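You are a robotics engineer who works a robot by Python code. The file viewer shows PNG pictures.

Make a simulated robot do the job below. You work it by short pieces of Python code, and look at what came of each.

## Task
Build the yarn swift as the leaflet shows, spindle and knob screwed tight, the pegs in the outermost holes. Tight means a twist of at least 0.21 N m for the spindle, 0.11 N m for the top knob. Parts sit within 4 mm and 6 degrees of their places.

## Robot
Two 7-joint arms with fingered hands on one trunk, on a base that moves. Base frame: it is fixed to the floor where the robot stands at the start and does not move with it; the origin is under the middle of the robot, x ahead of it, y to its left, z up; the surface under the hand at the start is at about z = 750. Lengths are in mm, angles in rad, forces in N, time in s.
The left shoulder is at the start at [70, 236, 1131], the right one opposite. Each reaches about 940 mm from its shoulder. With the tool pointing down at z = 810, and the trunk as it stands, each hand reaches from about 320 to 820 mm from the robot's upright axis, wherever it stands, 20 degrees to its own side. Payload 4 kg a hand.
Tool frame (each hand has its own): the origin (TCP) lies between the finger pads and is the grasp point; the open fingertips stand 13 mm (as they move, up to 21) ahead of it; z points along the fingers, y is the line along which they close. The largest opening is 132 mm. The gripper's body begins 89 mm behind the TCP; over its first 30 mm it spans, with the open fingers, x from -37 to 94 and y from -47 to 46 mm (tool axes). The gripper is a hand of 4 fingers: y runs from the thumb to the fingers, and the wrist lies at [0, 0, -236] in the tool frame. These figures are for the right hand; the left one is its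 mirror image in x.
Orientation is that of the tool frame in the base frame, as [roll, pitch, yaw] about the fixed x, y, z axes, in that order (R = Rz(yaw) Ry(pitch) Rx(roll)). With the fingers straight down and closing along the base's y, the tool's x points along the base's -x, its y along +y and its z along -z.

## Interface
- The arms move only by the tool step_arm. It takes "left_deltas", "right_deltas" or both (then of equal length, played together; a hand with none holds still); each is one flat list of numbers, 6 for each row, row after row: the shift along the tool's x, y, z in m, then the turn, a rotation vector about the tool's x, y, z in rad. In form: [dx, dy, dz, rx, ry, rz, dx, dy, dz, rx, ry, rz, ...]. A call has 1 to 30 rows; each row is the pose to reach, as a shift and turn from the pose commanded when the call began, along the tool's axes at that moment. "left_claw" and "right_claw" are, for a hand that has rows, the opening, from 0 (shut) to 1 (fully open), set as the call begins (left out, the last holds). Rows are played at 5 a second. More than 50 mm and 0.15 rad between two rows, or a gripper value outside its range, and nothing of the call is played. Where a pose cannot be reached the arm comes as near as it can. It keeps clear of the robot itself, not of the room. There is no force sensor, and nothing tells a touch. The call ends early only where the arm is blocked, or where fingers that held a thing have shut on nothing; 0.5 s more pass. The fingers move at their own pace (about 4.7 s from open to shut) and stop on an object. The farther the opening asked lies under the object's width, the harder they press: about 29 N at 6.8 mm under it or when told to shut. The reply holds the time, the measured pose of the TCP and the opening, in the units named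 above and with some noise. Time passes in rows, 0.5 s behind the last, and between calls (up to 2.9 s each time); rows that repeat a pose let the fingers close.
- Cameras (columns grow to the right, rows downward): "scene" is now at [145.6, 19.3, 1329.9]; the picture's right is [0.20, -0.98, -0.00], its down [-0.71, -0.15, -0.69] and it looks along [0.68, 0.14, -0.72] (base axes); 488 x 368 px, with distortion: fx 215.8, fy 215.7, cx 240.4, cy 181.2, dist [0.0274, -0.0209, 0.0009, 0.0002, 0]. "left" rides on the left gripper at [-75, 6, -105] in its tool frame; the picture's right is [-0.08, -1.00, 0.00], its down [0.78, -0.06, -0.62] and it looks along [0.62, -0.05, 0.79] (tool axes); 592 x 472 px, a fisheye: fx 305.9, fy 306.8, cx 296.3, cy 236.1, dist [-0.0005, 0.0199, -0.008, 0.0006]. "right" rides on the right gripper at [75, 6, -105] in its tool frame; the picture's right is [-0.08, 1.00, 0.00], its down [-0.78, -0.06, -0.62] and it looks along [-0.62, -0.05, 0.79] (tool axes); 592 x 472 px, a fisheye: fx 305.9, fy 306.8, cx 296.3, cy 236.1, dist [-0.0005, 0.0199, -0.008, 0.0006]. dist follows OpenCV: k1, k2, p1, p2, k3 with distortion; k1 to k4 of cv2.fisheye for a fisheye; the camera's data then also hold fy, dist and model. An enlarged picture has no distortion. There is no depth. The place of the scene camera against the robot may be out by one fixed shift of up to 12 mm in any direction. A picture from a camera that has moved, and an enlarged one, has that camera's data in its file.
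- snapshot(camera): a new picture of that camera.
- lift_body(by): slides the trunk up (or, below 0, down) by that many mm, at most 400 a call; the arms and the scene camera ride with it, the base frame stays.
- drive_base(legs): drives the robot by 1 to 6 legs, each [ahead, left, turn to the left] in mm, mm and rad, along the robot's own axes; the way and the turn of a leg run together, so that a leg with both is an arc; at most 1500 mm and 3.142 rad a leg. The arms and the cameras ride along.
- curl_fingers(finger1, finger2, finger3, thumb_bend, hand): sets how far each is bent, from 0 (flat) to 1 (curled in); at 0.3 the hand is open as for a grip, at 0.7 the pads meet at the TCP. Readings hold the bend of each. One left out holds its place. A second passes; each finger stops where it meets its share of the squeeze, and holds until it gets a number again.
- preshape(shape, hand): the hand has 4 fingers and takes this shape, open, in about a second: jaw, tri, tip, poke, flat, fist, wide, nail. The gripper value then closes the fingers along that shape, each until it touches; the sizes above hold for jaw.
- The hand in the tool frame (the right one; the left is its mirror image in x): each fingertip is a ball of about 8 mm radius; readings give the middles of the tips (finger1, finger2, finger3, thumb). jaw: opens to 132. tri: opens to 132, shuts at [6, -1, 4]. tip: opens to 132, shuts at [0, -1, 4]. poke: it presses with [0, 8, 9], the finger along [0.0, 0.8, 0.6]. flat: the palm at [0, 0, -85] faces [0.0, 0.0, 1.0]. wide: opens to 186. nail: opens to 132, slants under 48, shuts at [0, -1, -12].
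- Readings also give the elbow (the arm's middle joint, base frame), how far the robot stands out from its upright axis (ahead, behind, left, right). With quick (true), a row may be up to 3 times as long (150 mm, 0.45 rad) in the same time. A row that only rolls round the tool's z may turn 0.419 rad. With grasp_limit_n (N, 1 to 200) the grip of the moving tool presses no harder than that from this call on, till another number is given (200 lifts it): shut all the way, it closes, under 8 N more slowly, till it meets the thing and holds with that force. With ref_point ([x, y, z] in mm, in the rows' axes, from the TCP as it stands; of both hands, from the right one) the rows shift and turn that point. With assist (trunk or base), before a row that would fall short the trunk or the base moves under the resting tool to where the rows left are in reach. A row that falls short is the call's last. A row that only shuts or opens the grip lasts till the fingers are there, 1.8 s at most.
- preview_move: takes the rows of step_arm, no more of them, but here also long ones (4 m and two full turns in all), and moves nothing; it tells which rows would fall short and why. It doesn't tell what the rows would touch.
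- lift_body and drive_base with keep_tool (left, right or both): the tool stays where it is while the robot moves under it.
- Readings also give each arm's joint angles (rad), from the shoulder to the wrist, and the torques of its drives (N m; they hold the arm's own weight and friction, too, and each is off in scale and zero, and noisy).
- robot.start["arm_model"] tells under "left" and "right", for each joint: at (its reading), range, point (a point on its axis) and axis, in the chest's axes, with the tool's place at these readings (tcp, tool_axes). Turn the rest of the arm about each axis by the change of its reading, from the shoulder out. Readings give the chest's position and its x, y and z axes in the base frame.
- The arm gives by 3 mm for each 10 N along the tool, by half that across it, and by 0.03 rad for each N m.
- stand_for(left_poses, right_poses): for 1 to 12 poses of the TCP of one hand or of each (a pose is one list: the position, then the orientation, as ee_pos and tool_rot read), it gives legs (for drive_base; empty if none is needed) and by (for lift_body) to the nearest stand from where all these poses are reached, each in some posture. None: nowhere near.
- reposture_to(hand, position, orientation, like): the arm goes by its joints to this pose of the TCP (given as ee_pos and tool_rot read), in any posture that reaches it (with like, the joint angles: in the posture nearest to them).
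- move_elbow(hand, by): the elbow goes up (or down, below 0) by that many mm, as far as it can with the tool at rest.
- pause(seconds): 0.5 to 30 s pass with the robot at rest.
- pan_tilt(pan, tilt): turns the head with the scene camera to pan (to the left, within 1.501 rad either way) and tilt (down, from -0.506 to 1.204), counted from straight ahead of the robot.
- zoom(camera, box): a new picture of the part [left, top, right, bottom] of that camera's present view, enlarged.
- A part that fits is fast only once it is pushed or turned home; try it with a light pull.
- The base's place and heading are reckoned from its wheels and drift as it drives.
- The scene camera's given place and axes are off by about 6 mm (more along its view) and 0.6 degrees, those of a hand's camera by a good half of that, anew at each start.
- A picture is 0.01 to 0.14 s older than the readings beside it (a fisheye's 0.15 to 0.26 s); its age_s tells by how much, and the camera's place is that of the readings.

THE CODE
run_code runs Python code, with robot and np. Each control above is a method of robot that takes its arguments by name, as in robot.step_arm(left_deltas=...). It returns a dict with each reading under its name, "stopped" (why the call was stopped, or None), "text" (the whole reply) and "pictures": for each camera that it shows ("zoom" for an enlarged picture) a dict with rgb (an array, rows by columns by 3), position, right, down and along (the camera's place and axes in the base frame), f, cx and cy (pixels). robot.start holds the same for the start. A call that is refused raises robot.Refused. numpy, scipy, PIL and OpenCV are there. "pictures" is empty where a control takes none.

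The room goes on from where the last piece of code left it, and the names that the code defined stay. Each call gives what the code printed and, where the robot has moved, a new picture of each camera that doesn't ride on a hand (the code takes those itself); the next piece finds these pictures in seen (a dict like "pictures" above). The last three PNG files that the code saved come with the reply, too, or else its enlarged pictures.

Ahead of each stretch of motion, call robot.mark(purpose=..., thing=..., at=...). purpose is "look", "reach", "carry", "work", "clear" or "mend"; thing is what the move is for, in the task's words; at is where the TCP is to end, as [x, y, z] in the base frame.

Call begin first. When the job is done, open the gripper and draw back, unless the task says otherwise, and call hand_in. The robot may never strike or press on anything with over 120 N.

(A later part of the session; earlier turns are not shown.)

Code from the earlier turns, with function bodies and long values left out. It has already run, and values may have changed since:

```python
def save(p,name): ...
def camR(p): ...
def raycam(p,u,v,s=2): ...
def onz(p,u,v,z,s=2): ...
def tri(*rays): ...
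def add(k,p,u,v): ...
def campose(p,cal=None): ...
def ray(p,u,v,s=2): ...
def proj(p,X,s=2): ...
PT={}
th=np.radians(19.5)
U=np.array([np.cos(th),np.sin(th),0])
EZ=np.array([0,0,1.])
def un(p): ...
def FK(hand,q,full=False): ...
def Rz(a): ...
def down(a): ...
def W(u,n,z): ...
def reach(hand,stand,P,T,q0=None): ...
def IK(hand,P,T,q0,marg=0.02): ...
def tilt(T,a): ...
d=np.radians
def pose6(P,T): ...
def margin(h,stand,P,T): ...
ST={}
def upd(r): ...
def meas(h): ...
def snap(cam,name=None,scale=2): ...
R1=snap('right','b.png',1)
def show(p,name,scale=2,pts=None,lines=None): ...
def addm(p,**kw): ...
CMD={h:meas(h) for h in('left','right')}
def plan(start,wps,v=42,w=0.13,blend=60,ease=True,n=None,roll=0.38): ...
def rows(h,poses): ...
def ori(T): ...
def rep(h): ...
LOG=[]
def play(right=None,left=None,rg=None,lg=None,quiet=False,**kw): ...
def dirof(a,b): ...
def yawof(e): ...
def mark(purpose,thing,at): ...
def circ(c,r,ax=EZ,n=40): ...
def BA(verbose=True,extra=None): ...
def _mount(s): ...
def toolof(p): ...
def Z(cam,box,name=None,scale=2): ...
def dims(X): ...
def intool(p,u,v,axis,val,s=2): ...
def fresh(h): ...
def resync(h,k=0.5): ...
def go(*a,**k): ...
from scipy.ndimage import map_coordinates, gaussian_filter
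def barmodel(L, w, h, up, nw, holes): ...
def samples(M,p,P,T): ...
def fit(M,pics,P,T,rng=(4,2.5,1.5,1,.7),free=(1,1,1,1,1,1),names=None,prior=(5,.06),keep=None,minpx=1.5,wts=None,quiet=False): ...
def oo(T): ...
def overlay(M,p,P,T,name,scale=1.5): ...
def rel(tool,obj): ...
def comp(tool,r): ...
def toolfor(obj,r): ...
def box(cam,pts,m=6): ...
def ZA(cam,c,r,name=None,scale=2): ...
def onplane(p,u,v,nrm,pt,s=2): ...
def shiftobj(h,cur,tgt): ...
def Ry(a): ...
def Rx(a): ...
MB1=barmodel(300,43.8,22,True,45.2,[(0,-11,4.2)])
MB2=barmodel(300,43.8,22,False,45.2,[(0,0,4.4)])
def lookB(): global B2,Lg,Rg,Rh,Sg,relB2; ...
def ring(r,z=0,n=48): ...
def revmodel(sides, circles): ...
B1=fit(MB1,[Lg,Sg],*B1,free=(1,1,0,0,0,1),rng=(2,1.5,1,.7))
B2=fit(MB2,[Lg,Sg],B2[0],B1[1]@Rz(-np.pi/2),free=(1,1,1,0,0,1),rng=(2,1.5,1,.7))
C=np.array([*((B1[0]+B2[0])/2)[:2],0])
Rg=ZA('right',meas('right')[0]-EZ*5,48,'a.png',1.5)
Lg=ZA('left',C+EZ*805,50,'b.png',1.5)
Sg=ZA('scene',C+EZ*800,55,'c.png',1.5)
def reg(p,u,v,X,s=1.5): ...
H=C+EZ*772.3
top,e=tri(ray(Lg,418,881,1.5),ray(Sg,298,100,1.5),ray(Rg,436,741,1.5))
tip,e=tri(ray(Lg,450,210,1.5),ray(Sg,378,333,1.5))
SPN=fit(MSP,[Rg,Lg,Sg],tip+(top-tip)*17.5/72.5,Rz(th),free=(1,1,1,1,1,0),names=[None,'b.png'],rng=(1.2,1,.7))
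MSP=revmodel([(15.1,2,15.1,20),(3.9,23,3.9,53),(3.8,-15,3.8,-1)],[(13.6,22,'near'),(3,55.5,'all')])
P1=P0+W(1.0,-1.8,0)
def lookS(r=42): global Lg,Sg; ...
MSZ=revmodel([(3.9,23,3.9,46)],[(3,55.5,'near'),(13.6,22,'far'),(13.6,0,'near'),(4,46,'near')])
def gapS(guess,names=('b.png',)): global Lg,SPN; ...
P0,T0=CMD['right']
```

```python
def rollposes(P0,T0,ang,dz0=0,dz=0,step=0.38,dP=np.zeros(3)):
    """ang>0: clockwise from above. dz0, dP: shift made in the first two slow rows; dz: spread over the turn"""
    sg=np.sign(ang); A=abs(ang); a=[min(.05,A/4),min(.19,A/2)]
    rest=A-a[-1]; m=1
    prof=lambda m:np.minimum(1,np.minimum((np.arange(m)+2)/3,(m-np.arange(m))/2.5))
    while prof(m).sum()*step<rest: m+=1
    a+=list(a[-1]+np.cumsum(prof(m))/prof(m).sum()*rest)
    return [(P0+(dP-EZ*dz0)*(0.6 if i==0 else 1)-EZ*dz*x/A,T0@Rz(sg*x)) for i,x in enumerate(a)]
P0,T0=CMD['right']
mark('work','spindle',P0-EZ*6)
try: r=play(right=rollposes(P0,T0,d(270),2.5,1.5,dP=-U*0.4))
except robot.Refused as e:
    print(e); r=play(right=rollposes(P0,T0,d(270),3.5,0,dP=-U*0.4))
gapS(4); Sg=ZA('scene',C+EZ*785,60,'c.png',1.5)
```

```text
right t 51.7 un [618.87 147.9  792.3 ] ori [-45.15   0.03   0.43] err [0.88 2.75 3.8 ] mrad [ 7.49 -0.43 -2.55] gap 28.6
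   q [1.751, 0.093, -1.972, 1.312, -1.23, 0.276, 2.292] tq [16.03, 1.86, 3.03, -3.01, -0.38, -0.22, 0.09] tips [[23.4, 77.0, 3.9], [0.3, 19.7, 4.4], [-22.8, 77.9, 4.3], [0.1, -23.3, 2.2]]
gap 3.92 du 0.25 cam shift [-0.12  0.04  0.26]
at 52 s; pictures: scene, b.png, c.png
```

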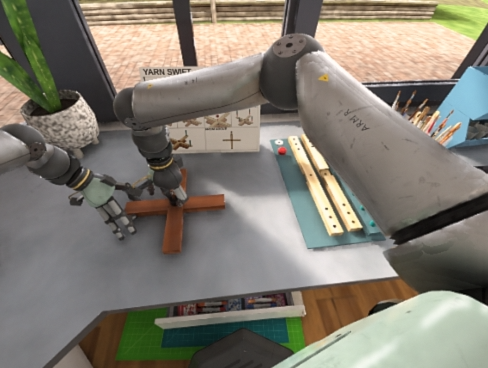

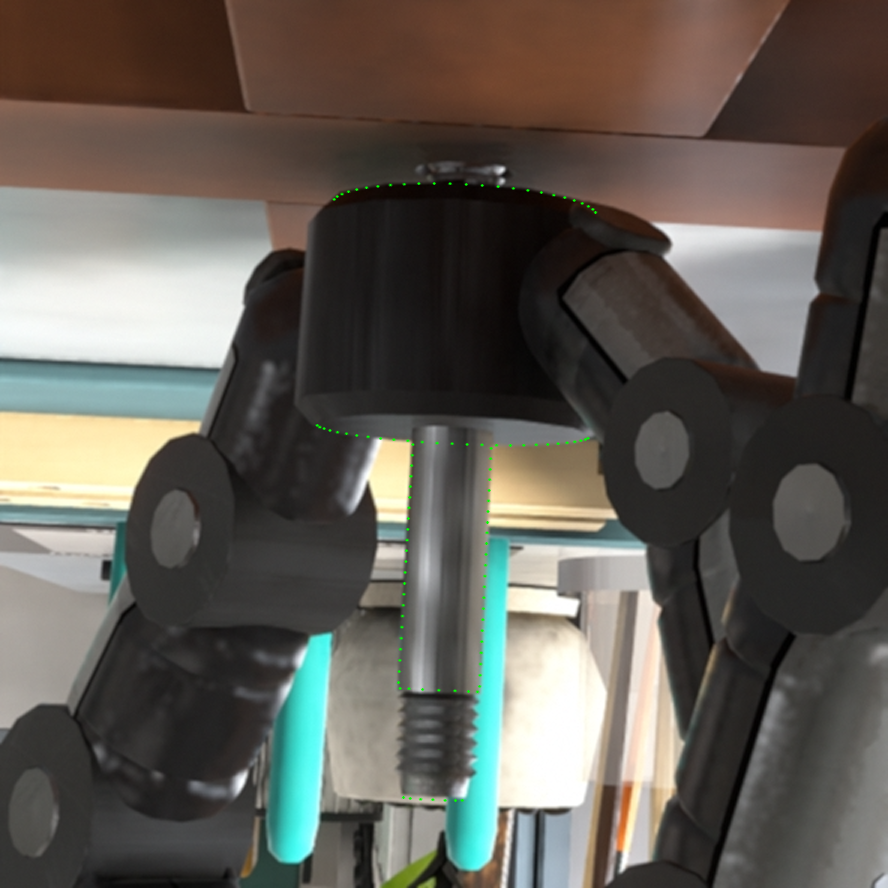

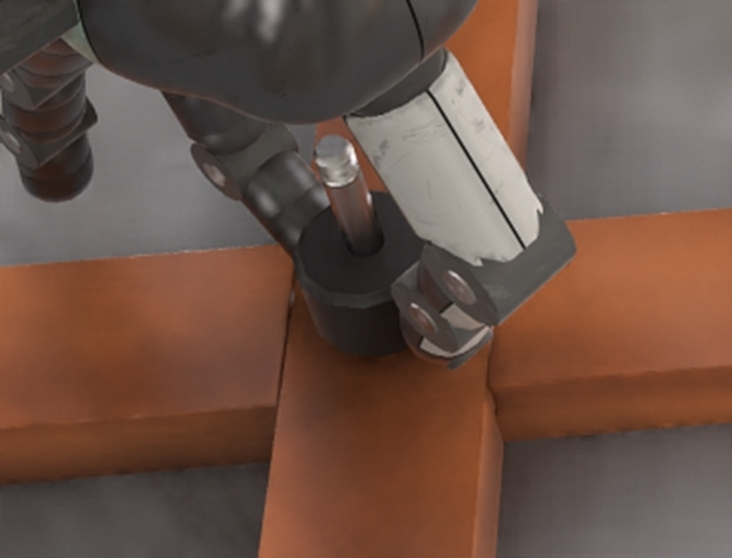

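```python
def regrip(back,up,openw,lim,wait=2):
    P0,T0=CMD['right']; P1=P0+EZ*up
    play(right=[(P0+EZ*up*.5,T0)]+[(P1,T0)]*(wait-1)+rollposes(P1,T0,-back),rg=openw)
    play(right=[CMD['right']],rg=0,grasp_limit_n=lim)
regrip(d(270),4,42,16)
Rg=ZA('right',meas('right')[0]+EZ*8,42); a=fit(MSP,[Rg],C+EZ*776.2,Rz(th),free=(1,1,0,0,0,0),rng=(2,1.5,1,.7),names=['a.png']); print(rel(Rg['tool'],a)[0])
gapS(3.9,names=())
r=play(right=rollposes(*CMD['right'],d(300),1,2))
gapS(1.7)
```

```text
right t 55.7 un [617.83 146.47 792.4 ] ori [-134.81    0.06   -0.15] err [-0.16  1.32 -0.1 ] mrad [-2.54 -1.13  3.26] gap 42.7
   q [1.913, 0.014, -2.246, 1.388, -0.956, 0.454, -2.255] tq [17.56, 1.48, 3.16, -5.32, -0.06, 0.1, -0.04] tips [[22.9, 101.8, -12.2], [0.1, 28.8, 4.7], [-23.3, 101.4, -11.3], [-0.7, -30.8, 3.8]]
right t 57.2 un [617.63 146.22 792.1 ] ori [-135.1    -0.02   -0.15] err [-0.36  1.07 -0.4 ] mrad [-2.54  0.29 -1.74] gap 27.5
   q [1.913, 0.014, -2.246, 1.389, -0.956, 0.454, -2.251] tq [18.33, 2.38, 3.06, -5.96, -0.27, -0.11, 0.0] tips [[22.8, 94.7, -5.6], [0.4, 21.1, 4.6], [-23.0, 91.2, -4.5], [-0.6, -22.2, 3.1]]
   right 117 med res mm 0.11
fit [617.24 146.64 776.2 ] yaw,up.u,up.n [0. 0. 0.]
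[ 0.44  0.11 16.57]
gap 3.94 du 0.40 cam shift [ 1.34 -0.47  0.59]
right t 61.0 un [619.44 146.53 790.7 ] ori [-75.17   0.17  -0.07] err [1.45 1.38 1.2 ] mrad [-1.27 -3.02 -2.93] gap 27.5
   q [1.707, 0.103, -1.904, 1.293, -1.295, 0.218, 2.784] tq [17.23, 1.13, 3.83, -3.44, 0.02, -0.48, 0.08] tips [[23.3, 77.9, 4.0], [0.4, 21.1, 4.6], [-22.9, 78.1, 2.6], [-0.6, -22.2, 3.1]]
gap 2.68 du 0.44 cam shift [ 1.57 -0.56  0.75]
at 61 s; pictures: scene, a.png, b.png
```

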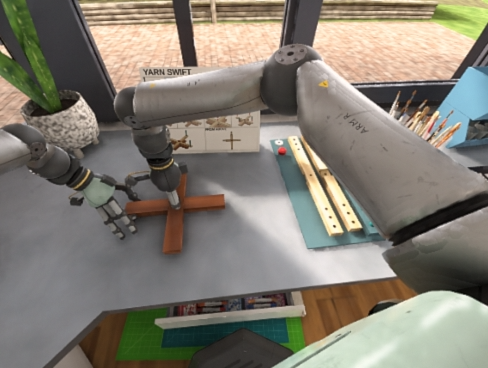

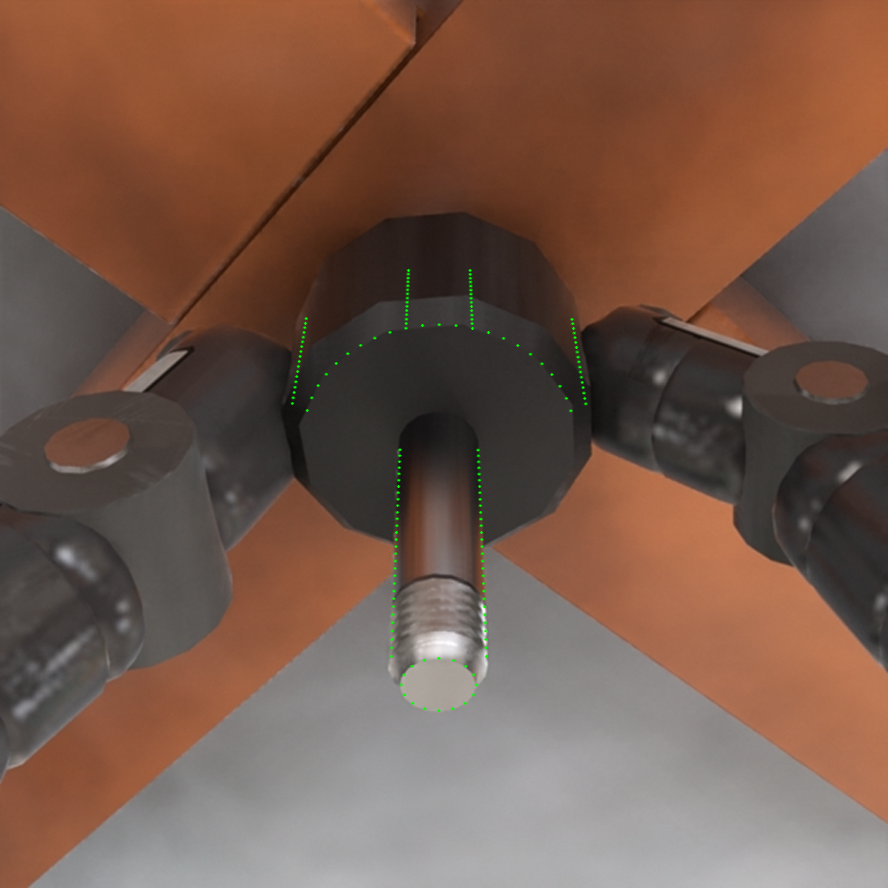

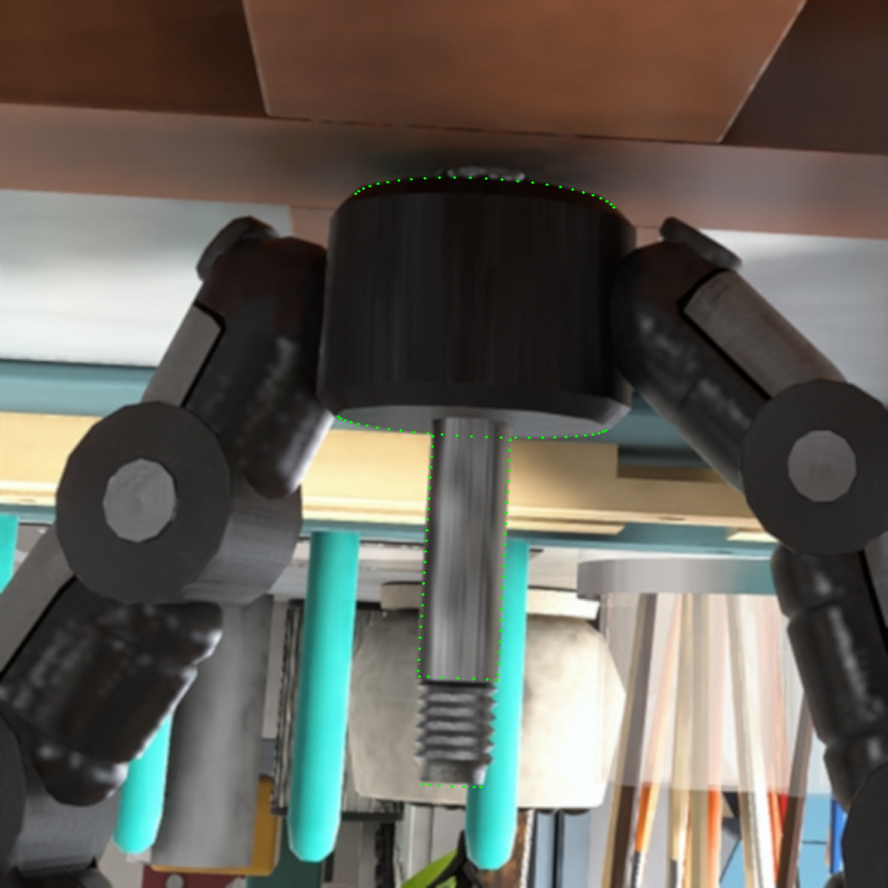

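```python
regrip(d(300),2,40,16,wait=1)
r=play(right=rollposes(*CMD['right'],d(300),0.5,1.3))
gapS(1.4)
```

```text
right t 65.0 un [616.75 146.42 792.5 ] ori [-135.04    0.06   -0.15] err [-1.24  1.27  1.  ] mrad [-2.54 -1.13 -0.74] gap 40.4
   q [1.927, 0.005, -2.271, 1.395, -0.93, 0.468, -2.238] tq [18.13, 2.4, 3.28, -5.17, -0.11, 0.22, 0.17] tips [[22.7, 101.1, -9.7], [0.3, 28.7, 5.5], [-23.2, 102.4, -12.6], [0.3, -28.7, 3.5]]
right t 66.5 un [616.46 146.21 792.1 ] ori [-135.33   -0.02   -0.15] err [-1.53  1.06  0.6 ] mrad [-2.54  0.3  -5.74] gap 28.8
   q [1.925, 0.007, -2.269, 1.395, -0.93, 0.466, -2.234] tq [19.03, 1.52, 3.15, -5.7, -0.2, -0.21, -0.02] tips [[22.8, 90.1, -2.0], [-0.5, 22.6, 3.6], [-23.5, 90.8, -3.4], [-0.1, -21.2, 2.7]]
right t 70.4 un [617.01 146.86 789.8 ] ori [-75.    -0.07  -0.08] err [-0.98  1.71  0.1 ] mrad [-1.38  1.28  0.06] gap 27.7
   q [1.702, 0.105, -1.895, 1.292, -1.3, 0.216, 2.779] tq [18.09, 0.18, 4.12, -2.15, 0.34, -0.17, 0.04] tips [[23.1, 79.5, 3.9], [-0.2, 22.0, 4.7], [-23.0, 78.7, 2.4], [-0.1, -21.2, 2.7]]
gap 1.85 du 0.07 cam shift [ 1.35 -0.48  0.36]
at 70 s; pictures: scene, b.png
```

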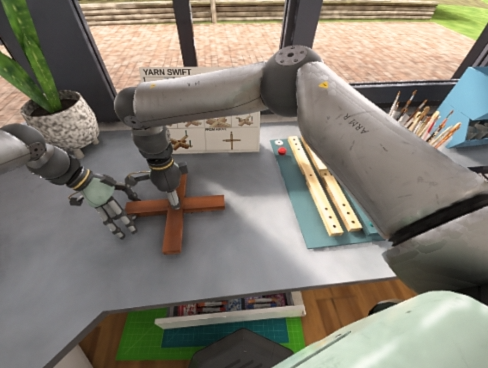

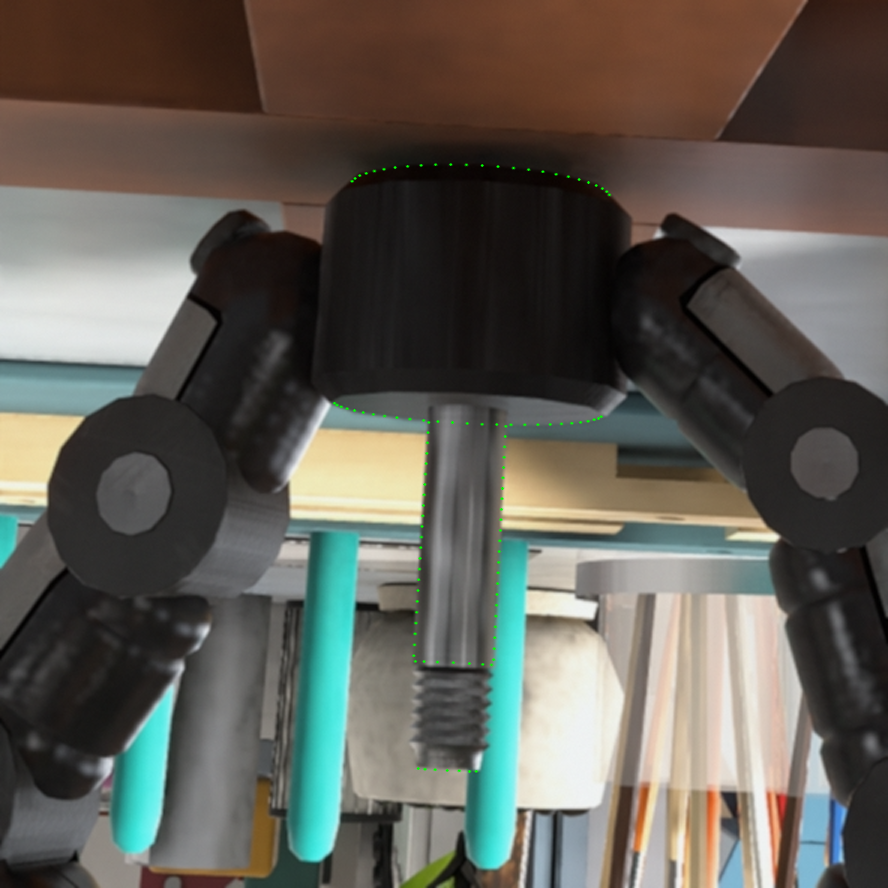

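```python
regrip(d(300),1,40,16,wait=1)
r=play(right=rollposes(*CMD['right'],d(300),0.5,1.3))
gapS(0.3); Rg=ZA('right',meas('right')[0]+EZ*8,42,'a.png',1.5)
```

```text
right t 75.2 un [618.3 146.3 790.9] ori [-134.87    0.11   -0.1 ] err [0.31 1.15 0.2 ] mrad [-1.83 -1.84  2.26] gap 40.4
   q [1.911, 0.016, -2.25, 1.389, -0.953, 0.45, -2.257] tq [17.83, 1.19, 2.63, -5.36, -0.09, 0.1, -0.01] tips [[23.3, 100.4, -10.0], [-0.2, 27.7, 4.7], [-22.9, 101.9, -12.0], [-0.2, -30.5, 4.3]]
right t 76.7 un [618.08 146.59 790.5 ] ori [-135.1     0.06   -0.15] err [ 0.09  1.44 -0.2 ] mrad [-2.54 -1.12 -1.74] gap 27.8
   q [1.909, 0.016, -2.25, 1.389, -0.953, 0.45, -2.251] tq [18.47, 1.63, 2.66, -5.17, -0.27, -0.05, 0.01] tips [[22.9, 90.9, -2.5], [-0.5, 20.4, 4.7], [-23.9, 90.5, -2.6], [-0.3, -23.4, 2.7]]
right t 80.5 un [616.87 146.17 789.2 ] ori [-75.23   0.37   0.1 ] err [-1.12  1.02  0.3 ] mrad [ 1.69 -6.37 -3.93] gap 27.7
   q [1.71, 0.108, -1.908, 1.307, -1.286, 0.216, 2.794] tq [18.21, 2.26, 4.12, -2.71, -0.54, 0.03, 0.04] tips [[22.9, 79.2, 3.3], [0.1, 20.9, 5.3], [-23.4, 77.0, 4.0], [-0.3, -22.3, 2.8]]
gap 0.84 du -0.11 cam shift [ 0.41 -0.14  0.47]
at 80 s; pictures: scene, b.png, a.png
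```

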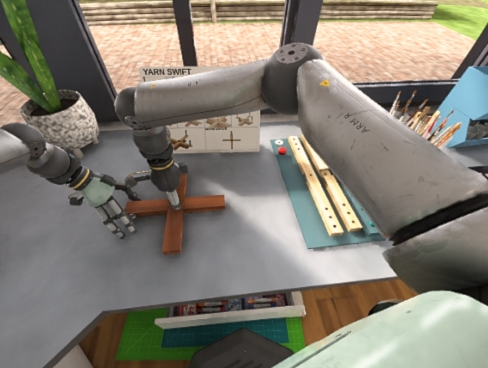

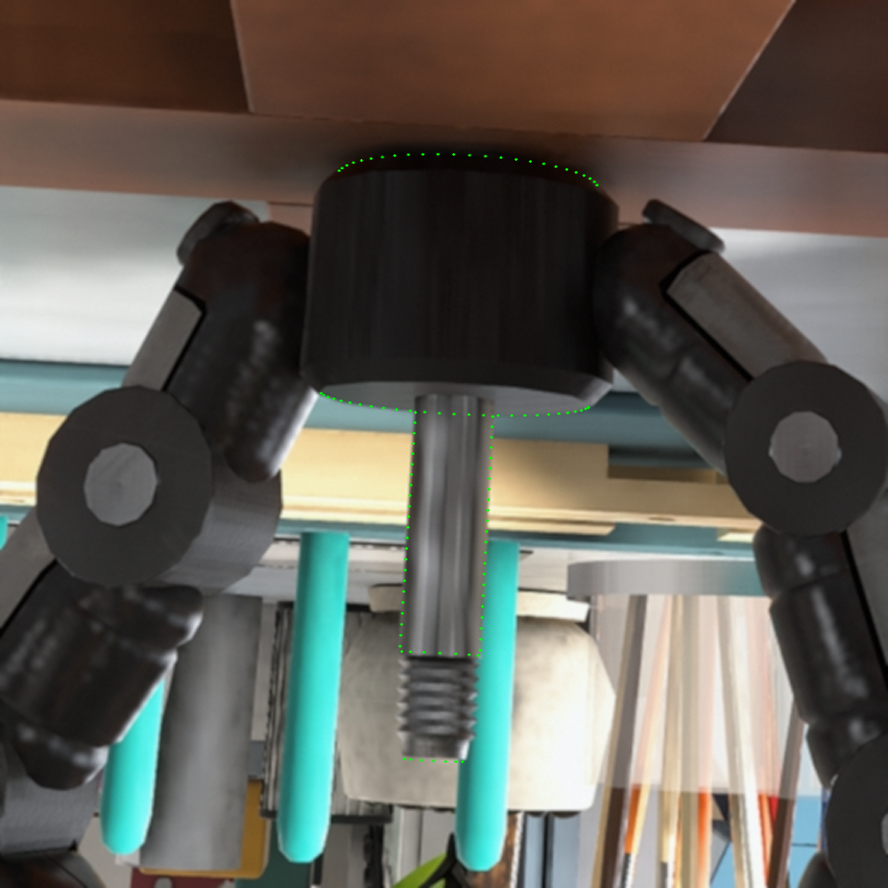

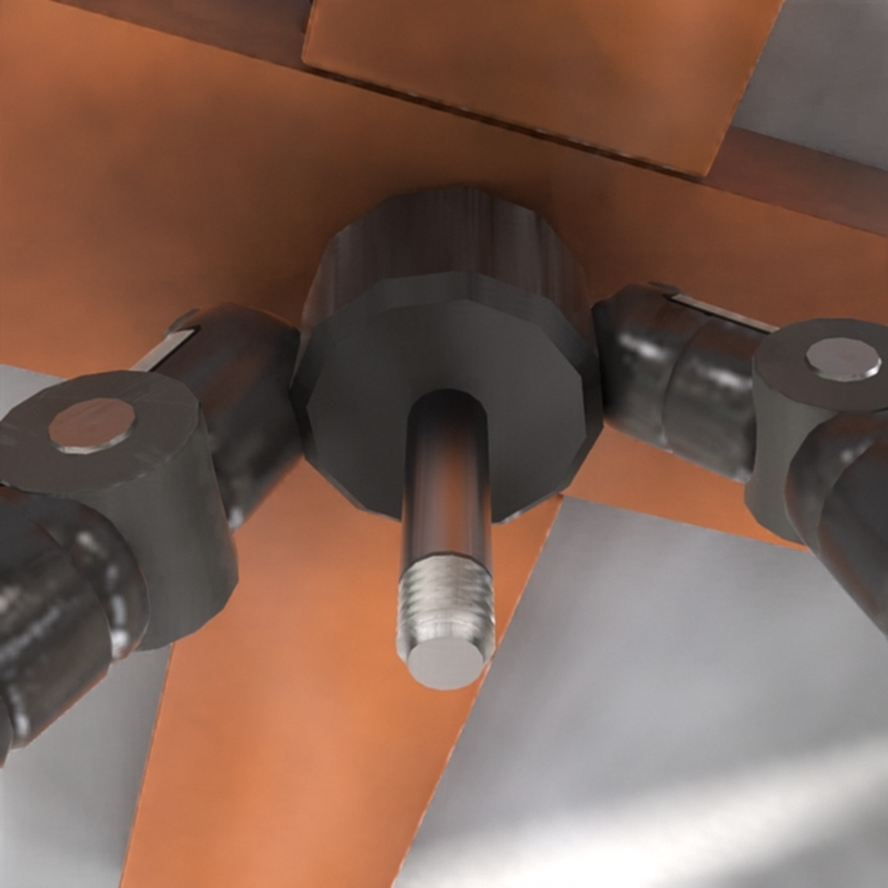

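```python
regrip(d(300),1,40,16,wait=1)
r=play(right=rollposes(*CMD['right'],d(230),0.3,0.8))
gapS(0.1); Rg=ZA('right',meas('right')[0]+EZ*8,42,'a.png',1.5); rep('left')
```

```text
right t 85.4 un [617.21 145.62 789.4 ] ori [-135.04   -0.23   -0.18] err [-0.78  0.48 -0.5 ] mrad [-3.12  3.96 -0.74] gap 40.5
   q [1.904, 0.014, -2.251, 1.382, -0.953, 0.454, -2.258] tq [18.18, 2.1, 3.66, -4.89, -0.04, 0.05, 0.12] tips [[23.1, 101.8, -11.9], [-0.5, 28.4, 5.0], [-22.4, 101.5, -11.4], [0.4, -29.8, 3.2]]
right t 86.9 un [617.06 146.1  789.2 ] ori [-135.21   -0.15   -0.1 ] err [-0.93  0.95 -0.7 ] mrad [-1.7   2.54 -3.74] gap 27.2
   q [1.904, 0.014, -2.251, 1.382, -0.953, 0.452, -2.255] tq [18.42, 1.97, 3.13, -6.2, -0.28, -0.17, -0.05] tips [[23.2, 91.4, -2.6], [0.3, 20.2, 5.6], [-23.0, 90.2, -2.3], [-0.1, -23.4, 3.3]]
right t 90.1 un [617.9  146.65 788.6 ] ori [-5.26 -0.14  0.33] err [-0.1   1.51 -0.2 ] mrad [ 5.84  2.49 -4.49] gap 26.6
   q [1.717, 0.105, -1.929, 1.302, -1.265, 0.237, 1.573] tq [18.13, 0.79, 4.17, -2.83, -0.67, 0.02, 0.05] tips [[22.7, 76.8, 4.3], [0.1, 19.9, 5.6], [-24.0, 78.7, 3.8], [0.1, -21.7, 3.4]]
gap 0.01 du -1.53 cam shift [ 0.7  -0.25  0.65]
left t 90.1 un [620.27 270.78 769.1 ] ori [ 88.43  -1.19 -29.94] err [-0.9  -1.08  0.6 ] mrad [0.81 8.29 0.22] gap 37.1
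   q [1.635, 0.452, -2.014, 1.178, -0.937, 0.668, -0.998] tq [32.14, 1.49, 7.0, -3.33, 0.36, -0.52, -0.02] tips [[-22.9, 82.6, 2.3], [0.4, 26.6, 5.3], [23.3, 87.1, 0.1], [0.2, -29.7, 4.5]]
at 90 s; pictures: scene, b.png, a.png
```

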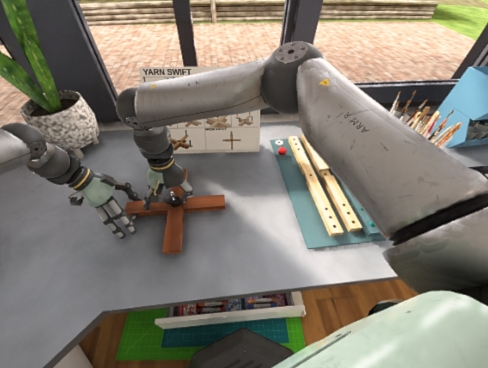

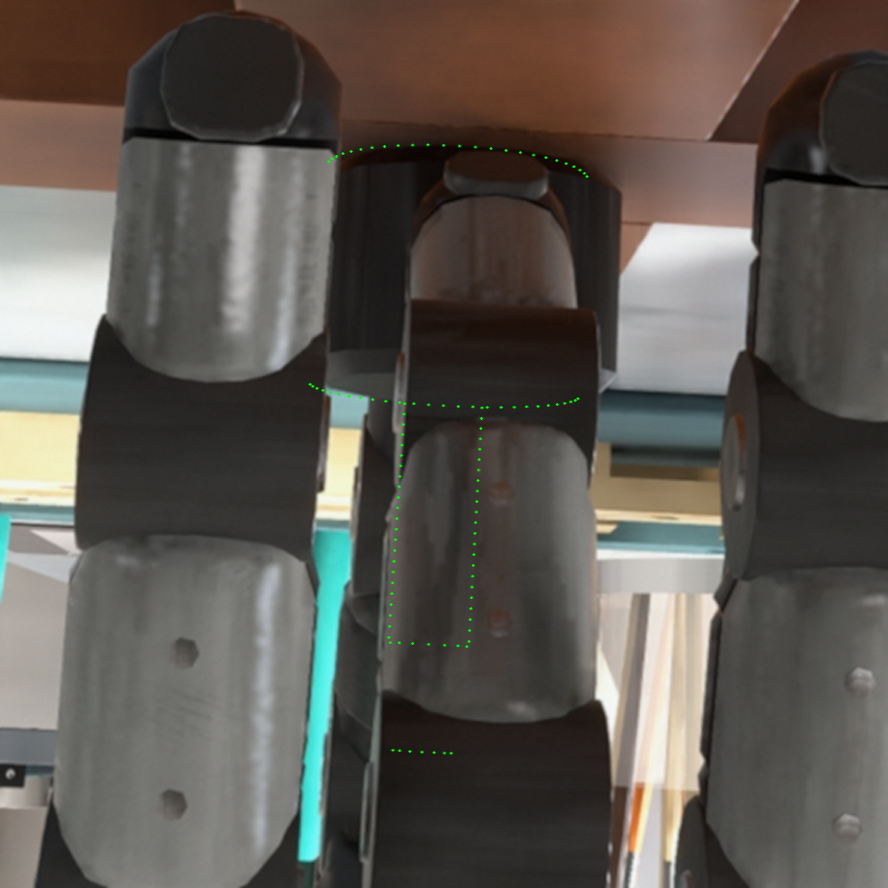

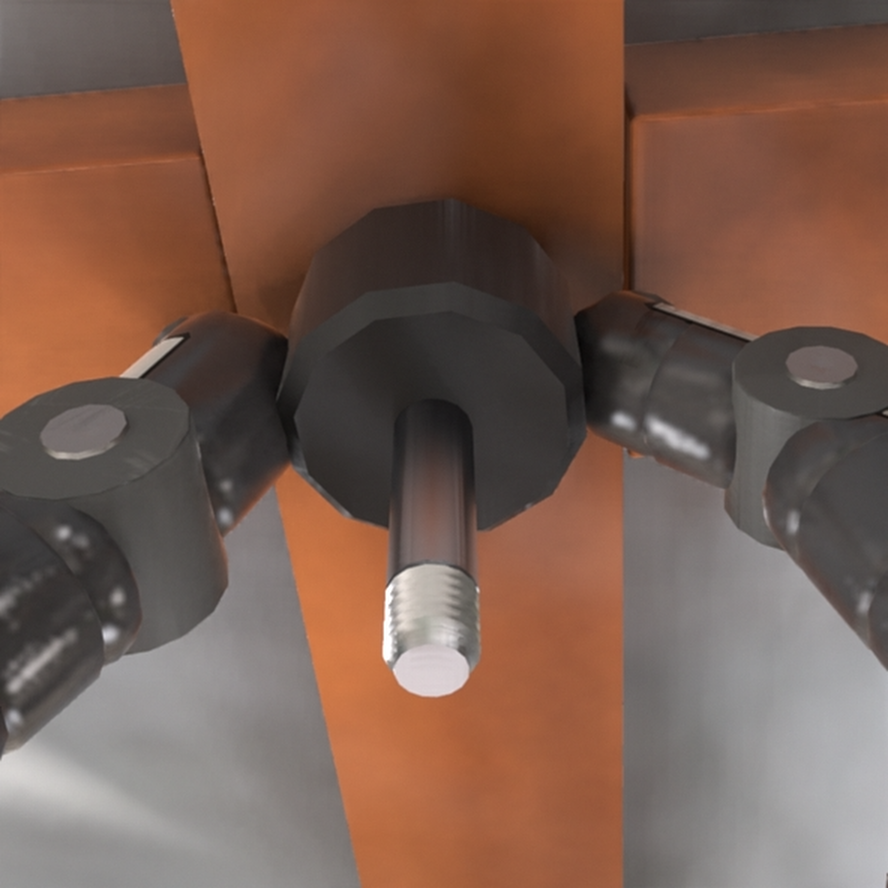

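```python
def polymodel():
    S=[]
    for r,z,top in((15.55,20,False),(13.9,22,True),(15.55,2,False)):
        for k in range(12):
            a0,a1=d(30*k-15),d(30*k+15); A=np.array([r*np.cos(a0),r*np.sin(a0),z]); B=np.array([r*np.cos(a1),r*np.sin(a1),z]); n=np.array([np.cos(d(30*k)),np.sin(d(30*k)),0])
            for t in(.08,.2,.35,.65,.8,.92): S.append((A+(B-A)*t,(B-A)/np.linalg.norm(B-A),n,EZ if top else n))
    return np.array(S)
MP=polymodel()
def facet(p,c):
    im=gaussian_filter(np.sqrt(p['rgb'].astype(float)+8)*16,(1,1,0)); best=[]
    c=fit(MSP,[p],c,Rz(th),free=(1,1,0,0,0,0),rng=(2,1.2,.7),quiet=True,keep=lambda j,X,uv:X[:,2]>0)[0]
    y0=d(ori(p['tool'][1])[0])
    for a in np.arange(-15,15,1.):
        X,Tn,_=samples(MP,p,c,Rz(th+y0+d(a))); uv=proj(p,X,1); t=proj(p,X+.1*Tn,1)-uv; t/=np.linalg.norm(t,axis=1,keepdims=True); n=t[:,::-1]*[1,-1]
        f=lambda q:np.stack([map_coordinates(im[...,k],[q[:,1],q[:,0]],order=1) for k in range(3)],-1)
        best.append((np.sqrt(np.linalg.norm(f(uv+n)-f(uv-n),axis=1)).mean(),a))
    P,T=fit(MP,[p],c,Rz(th+y0+d(max(best)[1])),free=(1,1,0,0,0,1),rng=(.6,.5,.4,.4),quiet=True,prior=(2,1))
    return (oo(T)[0]-np.degrees(y0)+15)%30-15
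print(facet(Rg,C+EZ*772.4))
r=play(right=rollposes(*CMD['right'],d(70),0,0.1,step=.25))
gapS(0.0); Rg=ZA('right',meas('right')[0]+EZ*8,42,'a.png',1.5); rep('left'); print(facet(Rg,C+EZ*772.4))
```

```text
3.468903807245642
right t 92.1 un [617.55 146.57 788.6 ] ori [-75.23  -0.11   0.27] err [-0.44  1.42 -0.1 ] mrad [ 4.68  1.86 -3.93] gap 26.5
   q [1.7, 0.106, -1.899, 1.293, -1.293, 0.213, 2.78] tq [18.62, 1.65, 4.05, -3.39, -0.55, 0.03, 0.14] tips [[22.7, 76.8, 4.3], [0.1, 19.9, 5.6], [-24.0, 78.7, 3.8], [-0.2, -22.6, 3.0]]
gap -0.12 du 0.03 cam shift [ 0.86 -0.3   0.41]
left t 92.1 un [620.31 271.19 769.2 ] ori [ 88.55  -1.14 -29.94] err [-0.86 -0.67  0.7 ] mrad [0.8  8.29 2.22] gap 37.1
   q [1.635, 0.454, -2.014, 1.18, -0.937, 0.667, -0.998] tq [32.62, 0.5, 6.92, -3.04, 0.36, -0.39, -0.12] tips [[-22.9, 82.6, 2.3], [0.4, 26.6, 5.3], [23.3, 87.1, 0.1], [0.2, -29.7, 4.5]]
3.0367667734373214
at 92 s; pictures: scene, b.png, a.png
```

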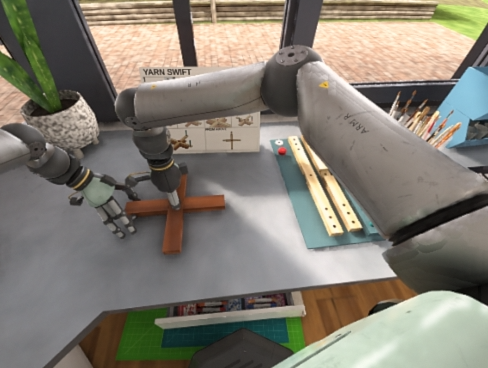

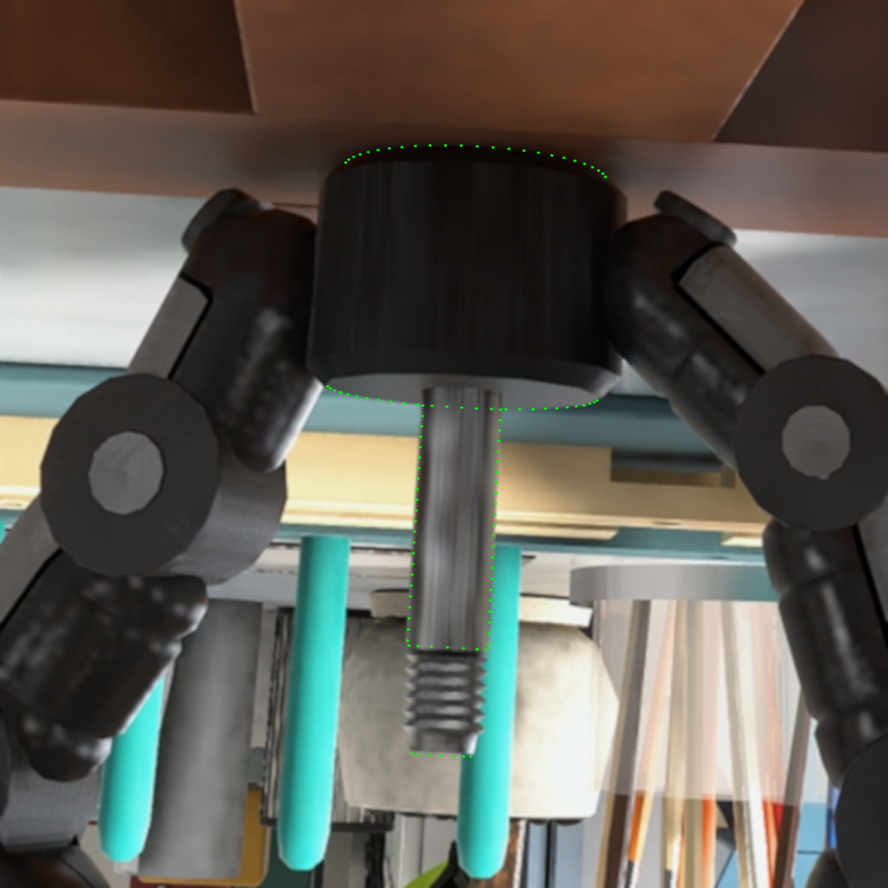

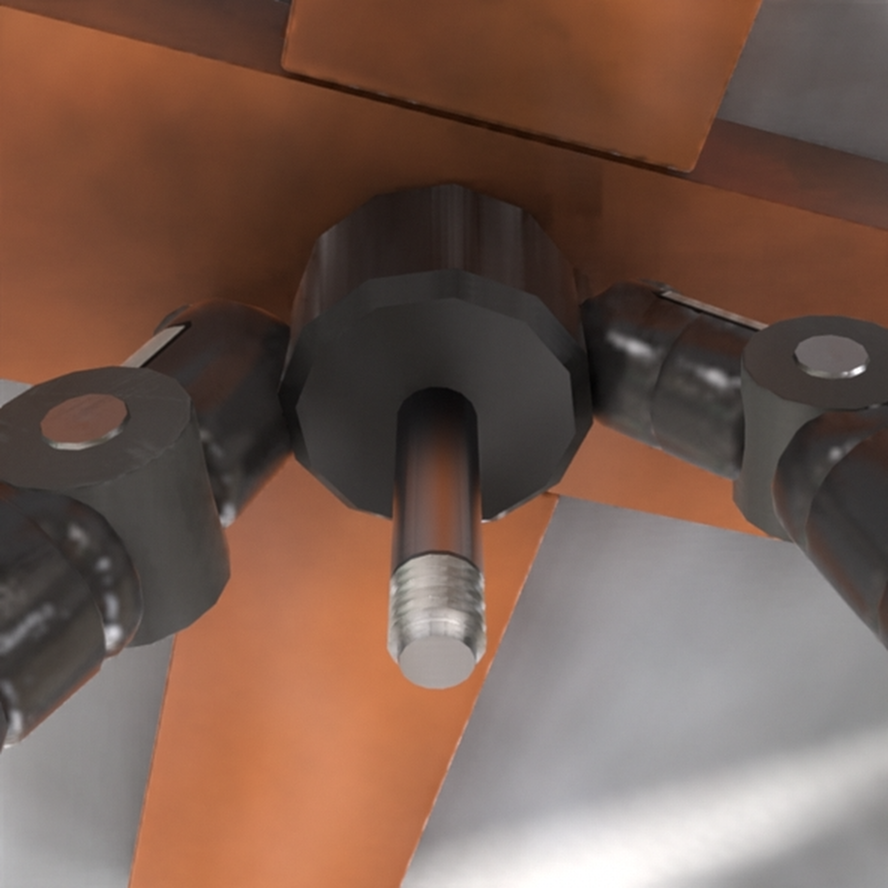

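```python
regrip(d(183),0.5,40,18,wait=1)
Rg=ZA('right',meas('right')[0]+EZ*8,42); f0=facet(Rg,C+EZ*772.4); print('facet',f0)
for i in range(4):
    r=play(right=rollposes(*CMD['right'],d(40),0,0.05,step=.25),quiet=True)
    Rg=ZA('right',meas('right')[0]+EZ*8,42,'a.png',1.5); f=facet(Rg,C+EZ*772.4); rep('right'); print('facet',f)
    if ST['right_joint torques'][6]>0.2 or abs(f-f0)>3: break
gapS(0.0); rep('left')
```

```text
right t 95.9 un [617.28 146.13 789.7 ] ori [108.13   0.1   -0.03] err [-0.71  0.98  0.5 ] mrad [-0.46 -1.82  2.3 ] gap 39.6
   q [1.904, 0.019, -2.244, 1.389, -0.958, 0.443, -0.216] tq [18.6, 2.81, 3.21, -5.05, -0.12, 0.12, 0.05] tips [[23.1, 101.6, -11.4], [0.3, 27.9, 4.3], [-22.8, 101.4, -11.3], [-0.6, -30.2, 4.0]]
right t 97.4 un [618.14 146.14 789.8 ] ori [107.85   0.1   -0.03] err [0.15 1.   0.6 ] mrad [-0.46 -1.82 -2.7 ] gap 25.9
   q [1.904, 0.019, -2.244, 1.388, -0.958, 0.443, -0.213] tq [17.92, 1.43, 3.06, -4.58, -0.12, 0.53, 0.01] tips [[22.6, 91.4, -3.1], [0.0, 20.4, 5.3], [-22.9, 89.3, -1.9], [-0.6, -21.3, 4.5]]
facet 1.5732705780557126
right t 99.0 un [617.43 145.33 789.3 ] ori [68.43 -0.17 -0.18] err [-0.56  0.19  0.15] mrad [-3.12  2.96  7.43] gap 26.0
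   q [1.82, 0.063, -2.1, 1.347, -1.117, 0.358, 0.379] tq [19.76, 0.88, 5.14, -5.33, 0.46, -0.37, 0.37] tips [[22.8, 82.1, 2.0], [0.0, 20.4, 5.3], [-23.5, 78.7, 3.6], [1.1, -21.1, 2.5]]
facet 11.573784766584197
gap 0.05 du -0.44 cam shift [-0.35  0.12 -0.76]
left t 99.0 un [621.89 271.48 769.6 ] ori [ 88.75  -0.99 -29.89] err [ 0.73 -0.39  1.1 ] mrad [1.77 7.41 5.73] gap 37.0
   q [1.635, 0.456, -2.014, 1.178, -0.937, 0.665, -0.998] tq [30.96, -0.38, 8.14, -1.03, 0.61, 0.36, -0.29] tips [[-23.5, 83.2, 2.3], [0.4, 26.6, 5.3], [23.3, 87.1, 0.1], [0.2, -29.7, 4.5]]
at 99 s; pictures: scene, a.png, b.png
```

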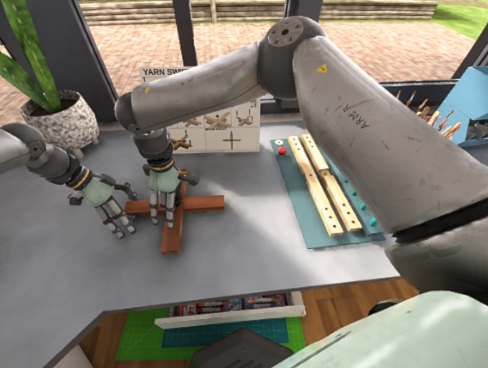

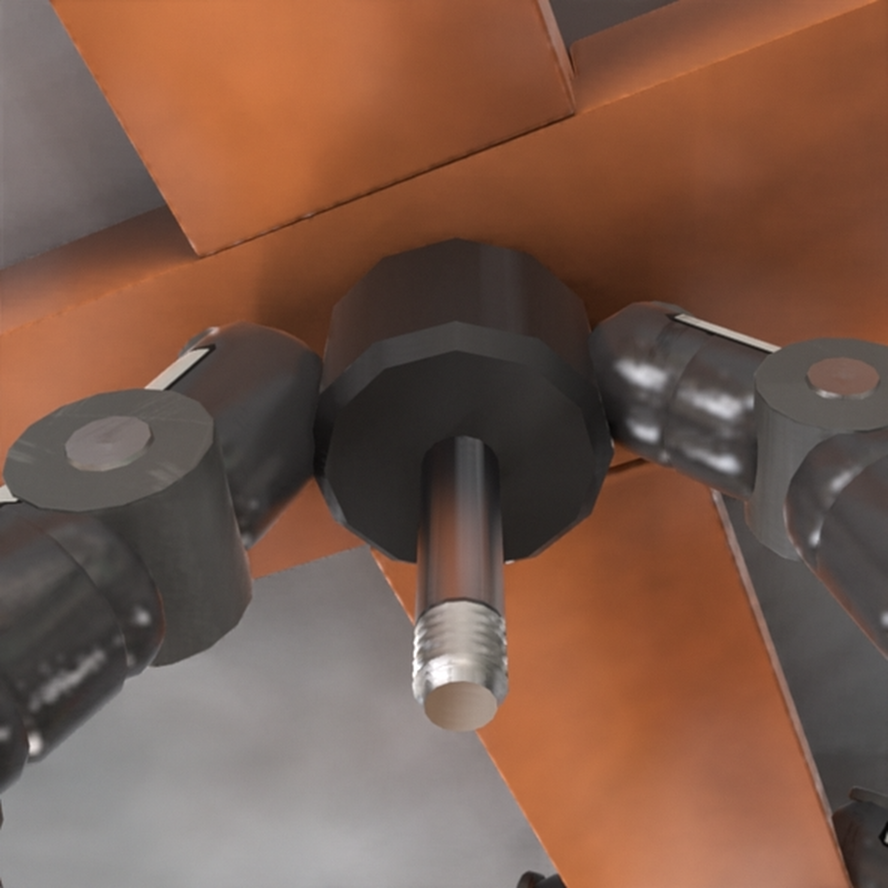

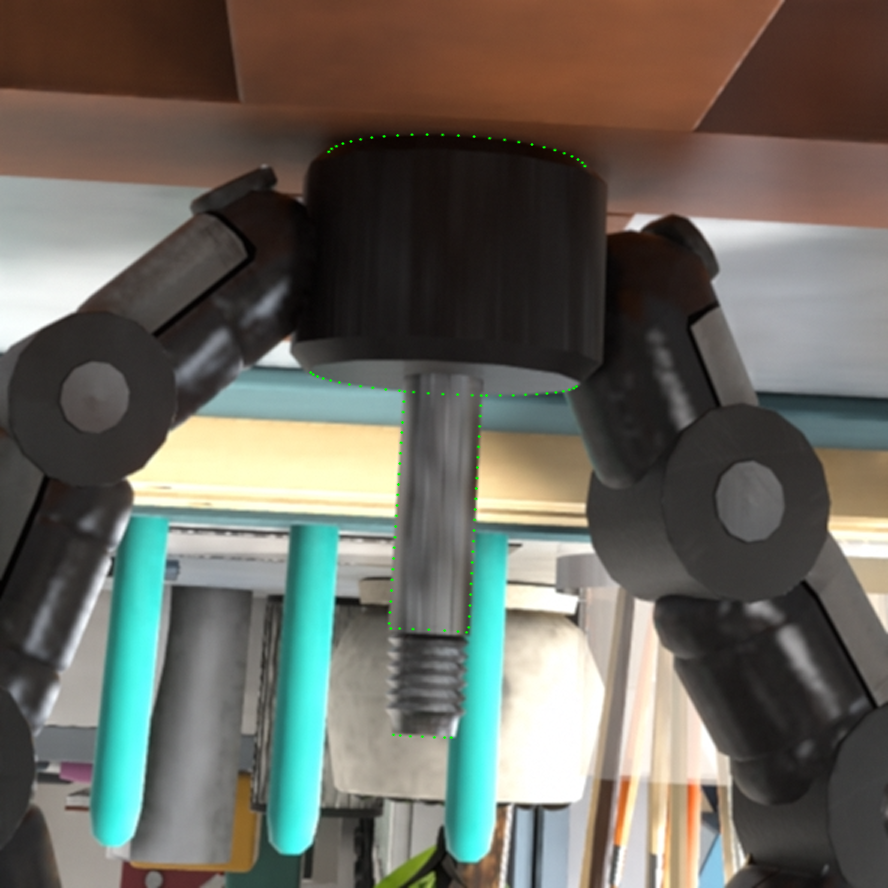

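```python
P0,T0=CMD['right']
r=play(right=[(P0,T0@Rz(d(a))) for a in(4,8,12)])
Rg=ZA('right',meas('right')[0]+EZ*8,42); print(facet(Rg,C+EZ*772.4)); rep('left')
print('free J7',np.mean([s['right_joint torques'][6] for s,c in LOG[:-2]]),np.std([s['right_joint torques'][6] for s,c in LOG[:-2]]))
```

```text
right t 100.0 un [616.11 144.   789.9 ] ori [56.39  0.12 -0.08] err [-1.88 -1.15  0.75] mrad [-1.44 -2.15  6.87] gap 26.3
   q [1.794, 0.079, -2.054, 1.344, -1.157, 0.321, 0.569] tq [19.23, 0.38, 5.61, -5.69, 1.09, -0.86, 0.31] tips [[22.8, 82.1, 2.0], [0.0, 20.4, 5.3], [-23.5, 78.7, 3.6], [0.5, -20.9, 3.3]]
-12.719832387162334
left t 100.0 un [622.13 272.46 769.  ] ori [ 88.86  -0.93 -29.78] err [0.97 0.59 0.5 ] mrad [3.76 7.37 7.73] gap 37.0
   q [1.635, 0.457, -2.012, 1.18, -0.937, 0.665, -0.997] tq [30.58, -1.38, 8.33, -0.18, 0.55, 0.7, -0.25] tips [[-23.5, 83.2, 2.3], [0.9, 24.9, 5.4], [23.3, 87.1, 0.1], [0.2, -29.7, 4.5]]
free J7 0.023947368421052634 0.06539513396045896
at 100 s; pictures: scene, 325_zoom.png
```

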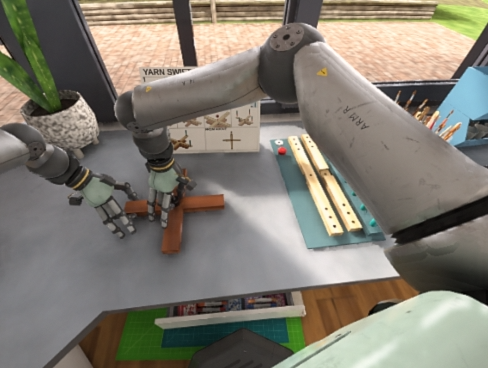

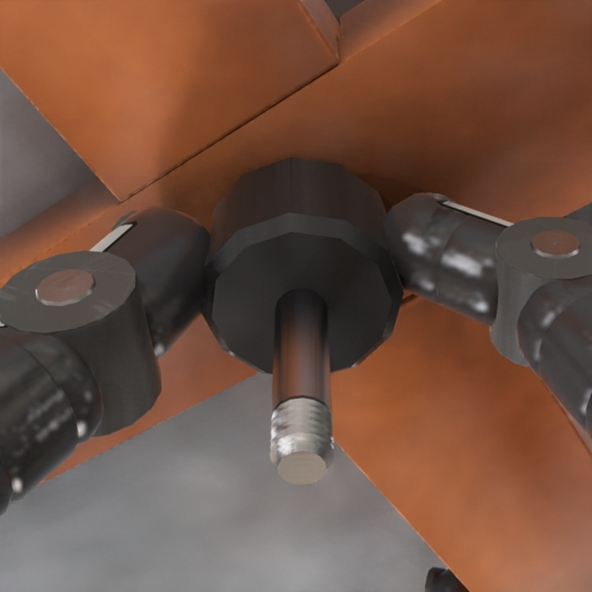

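```python
WA=PT['washtop'].copy(); WA[2]=0
P0,T0=CMD['right']
for yaw,tl in((50,0),(50,-8),(50,-14)):
    Tw=tilt(down(th+d(yaw)),d(tl))
    ps=plan((P0,T0),[(P0+EZ*70,T0),(WA+EZ*830-U*40,Tw),(WA+EZ*790,Tw),(WA+EZ*760,Tw)])
    print(yaw,tl,un(Tw[:,2]),robot.preview_move(right_deltas=rows('right',ps))['text'])
S2=snap('scene','a.png',3)
ZS6=Z('scene',[130,268,330,368],'b.png')
for uv in ((180,234),(423,283)): print(un(onz(R1,*uv,750,1)))
```

```text
50 0 [ 0.  0. -1.] right hand would fall short: row 14, 15, 16 (row 14: joint 3 at its end (1 is at the shoulder); short by 33.0 mm and 0.0 rad; another posture of the arm reaches the last pose; with assist the robot looks for a place from which the rows are in reach)
right fingertips at the last pose, as now bent (base frame): [[831.0, 66.0, 757.0], [896.0, 66.0, 754.0], [850.0, 108.0, 755.0], [935.0, 51.0, 756.0]]
50 -8 [ 0.09  0.11 -0.99] right hand would fall short: row 15, 16 (row 15: joint 3 at its end (1 is at the shoulder); short by 6.0 mm and 0.0 rad; another posture of the arm reaches the last pose; with assist the robot looks for a place from which the rows are in reach)
right fingertips at the last pose, as now bent (base frame): [[831.0, 66.0, 754.0], [896.0, 67.0, 754.0], [850.0, 108.0, 759.0], [936.0, 52.0, 756.0]]
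50 -14 [ 0.16  0.19 -0.97] every row is in reach
right fingertips at the last pose, as now bent (base frame): [[831.0, 67.0, 752.0], [896.0, 67.0, 754.0], [850.0, 108.0, 761.0], [936.0, 52.0, 756.0]]
[ 850.36 -161.18  750.  ]
[881.19 259.51 750.  ]
at 100 s; pictures: scene, a.png, b.png
```

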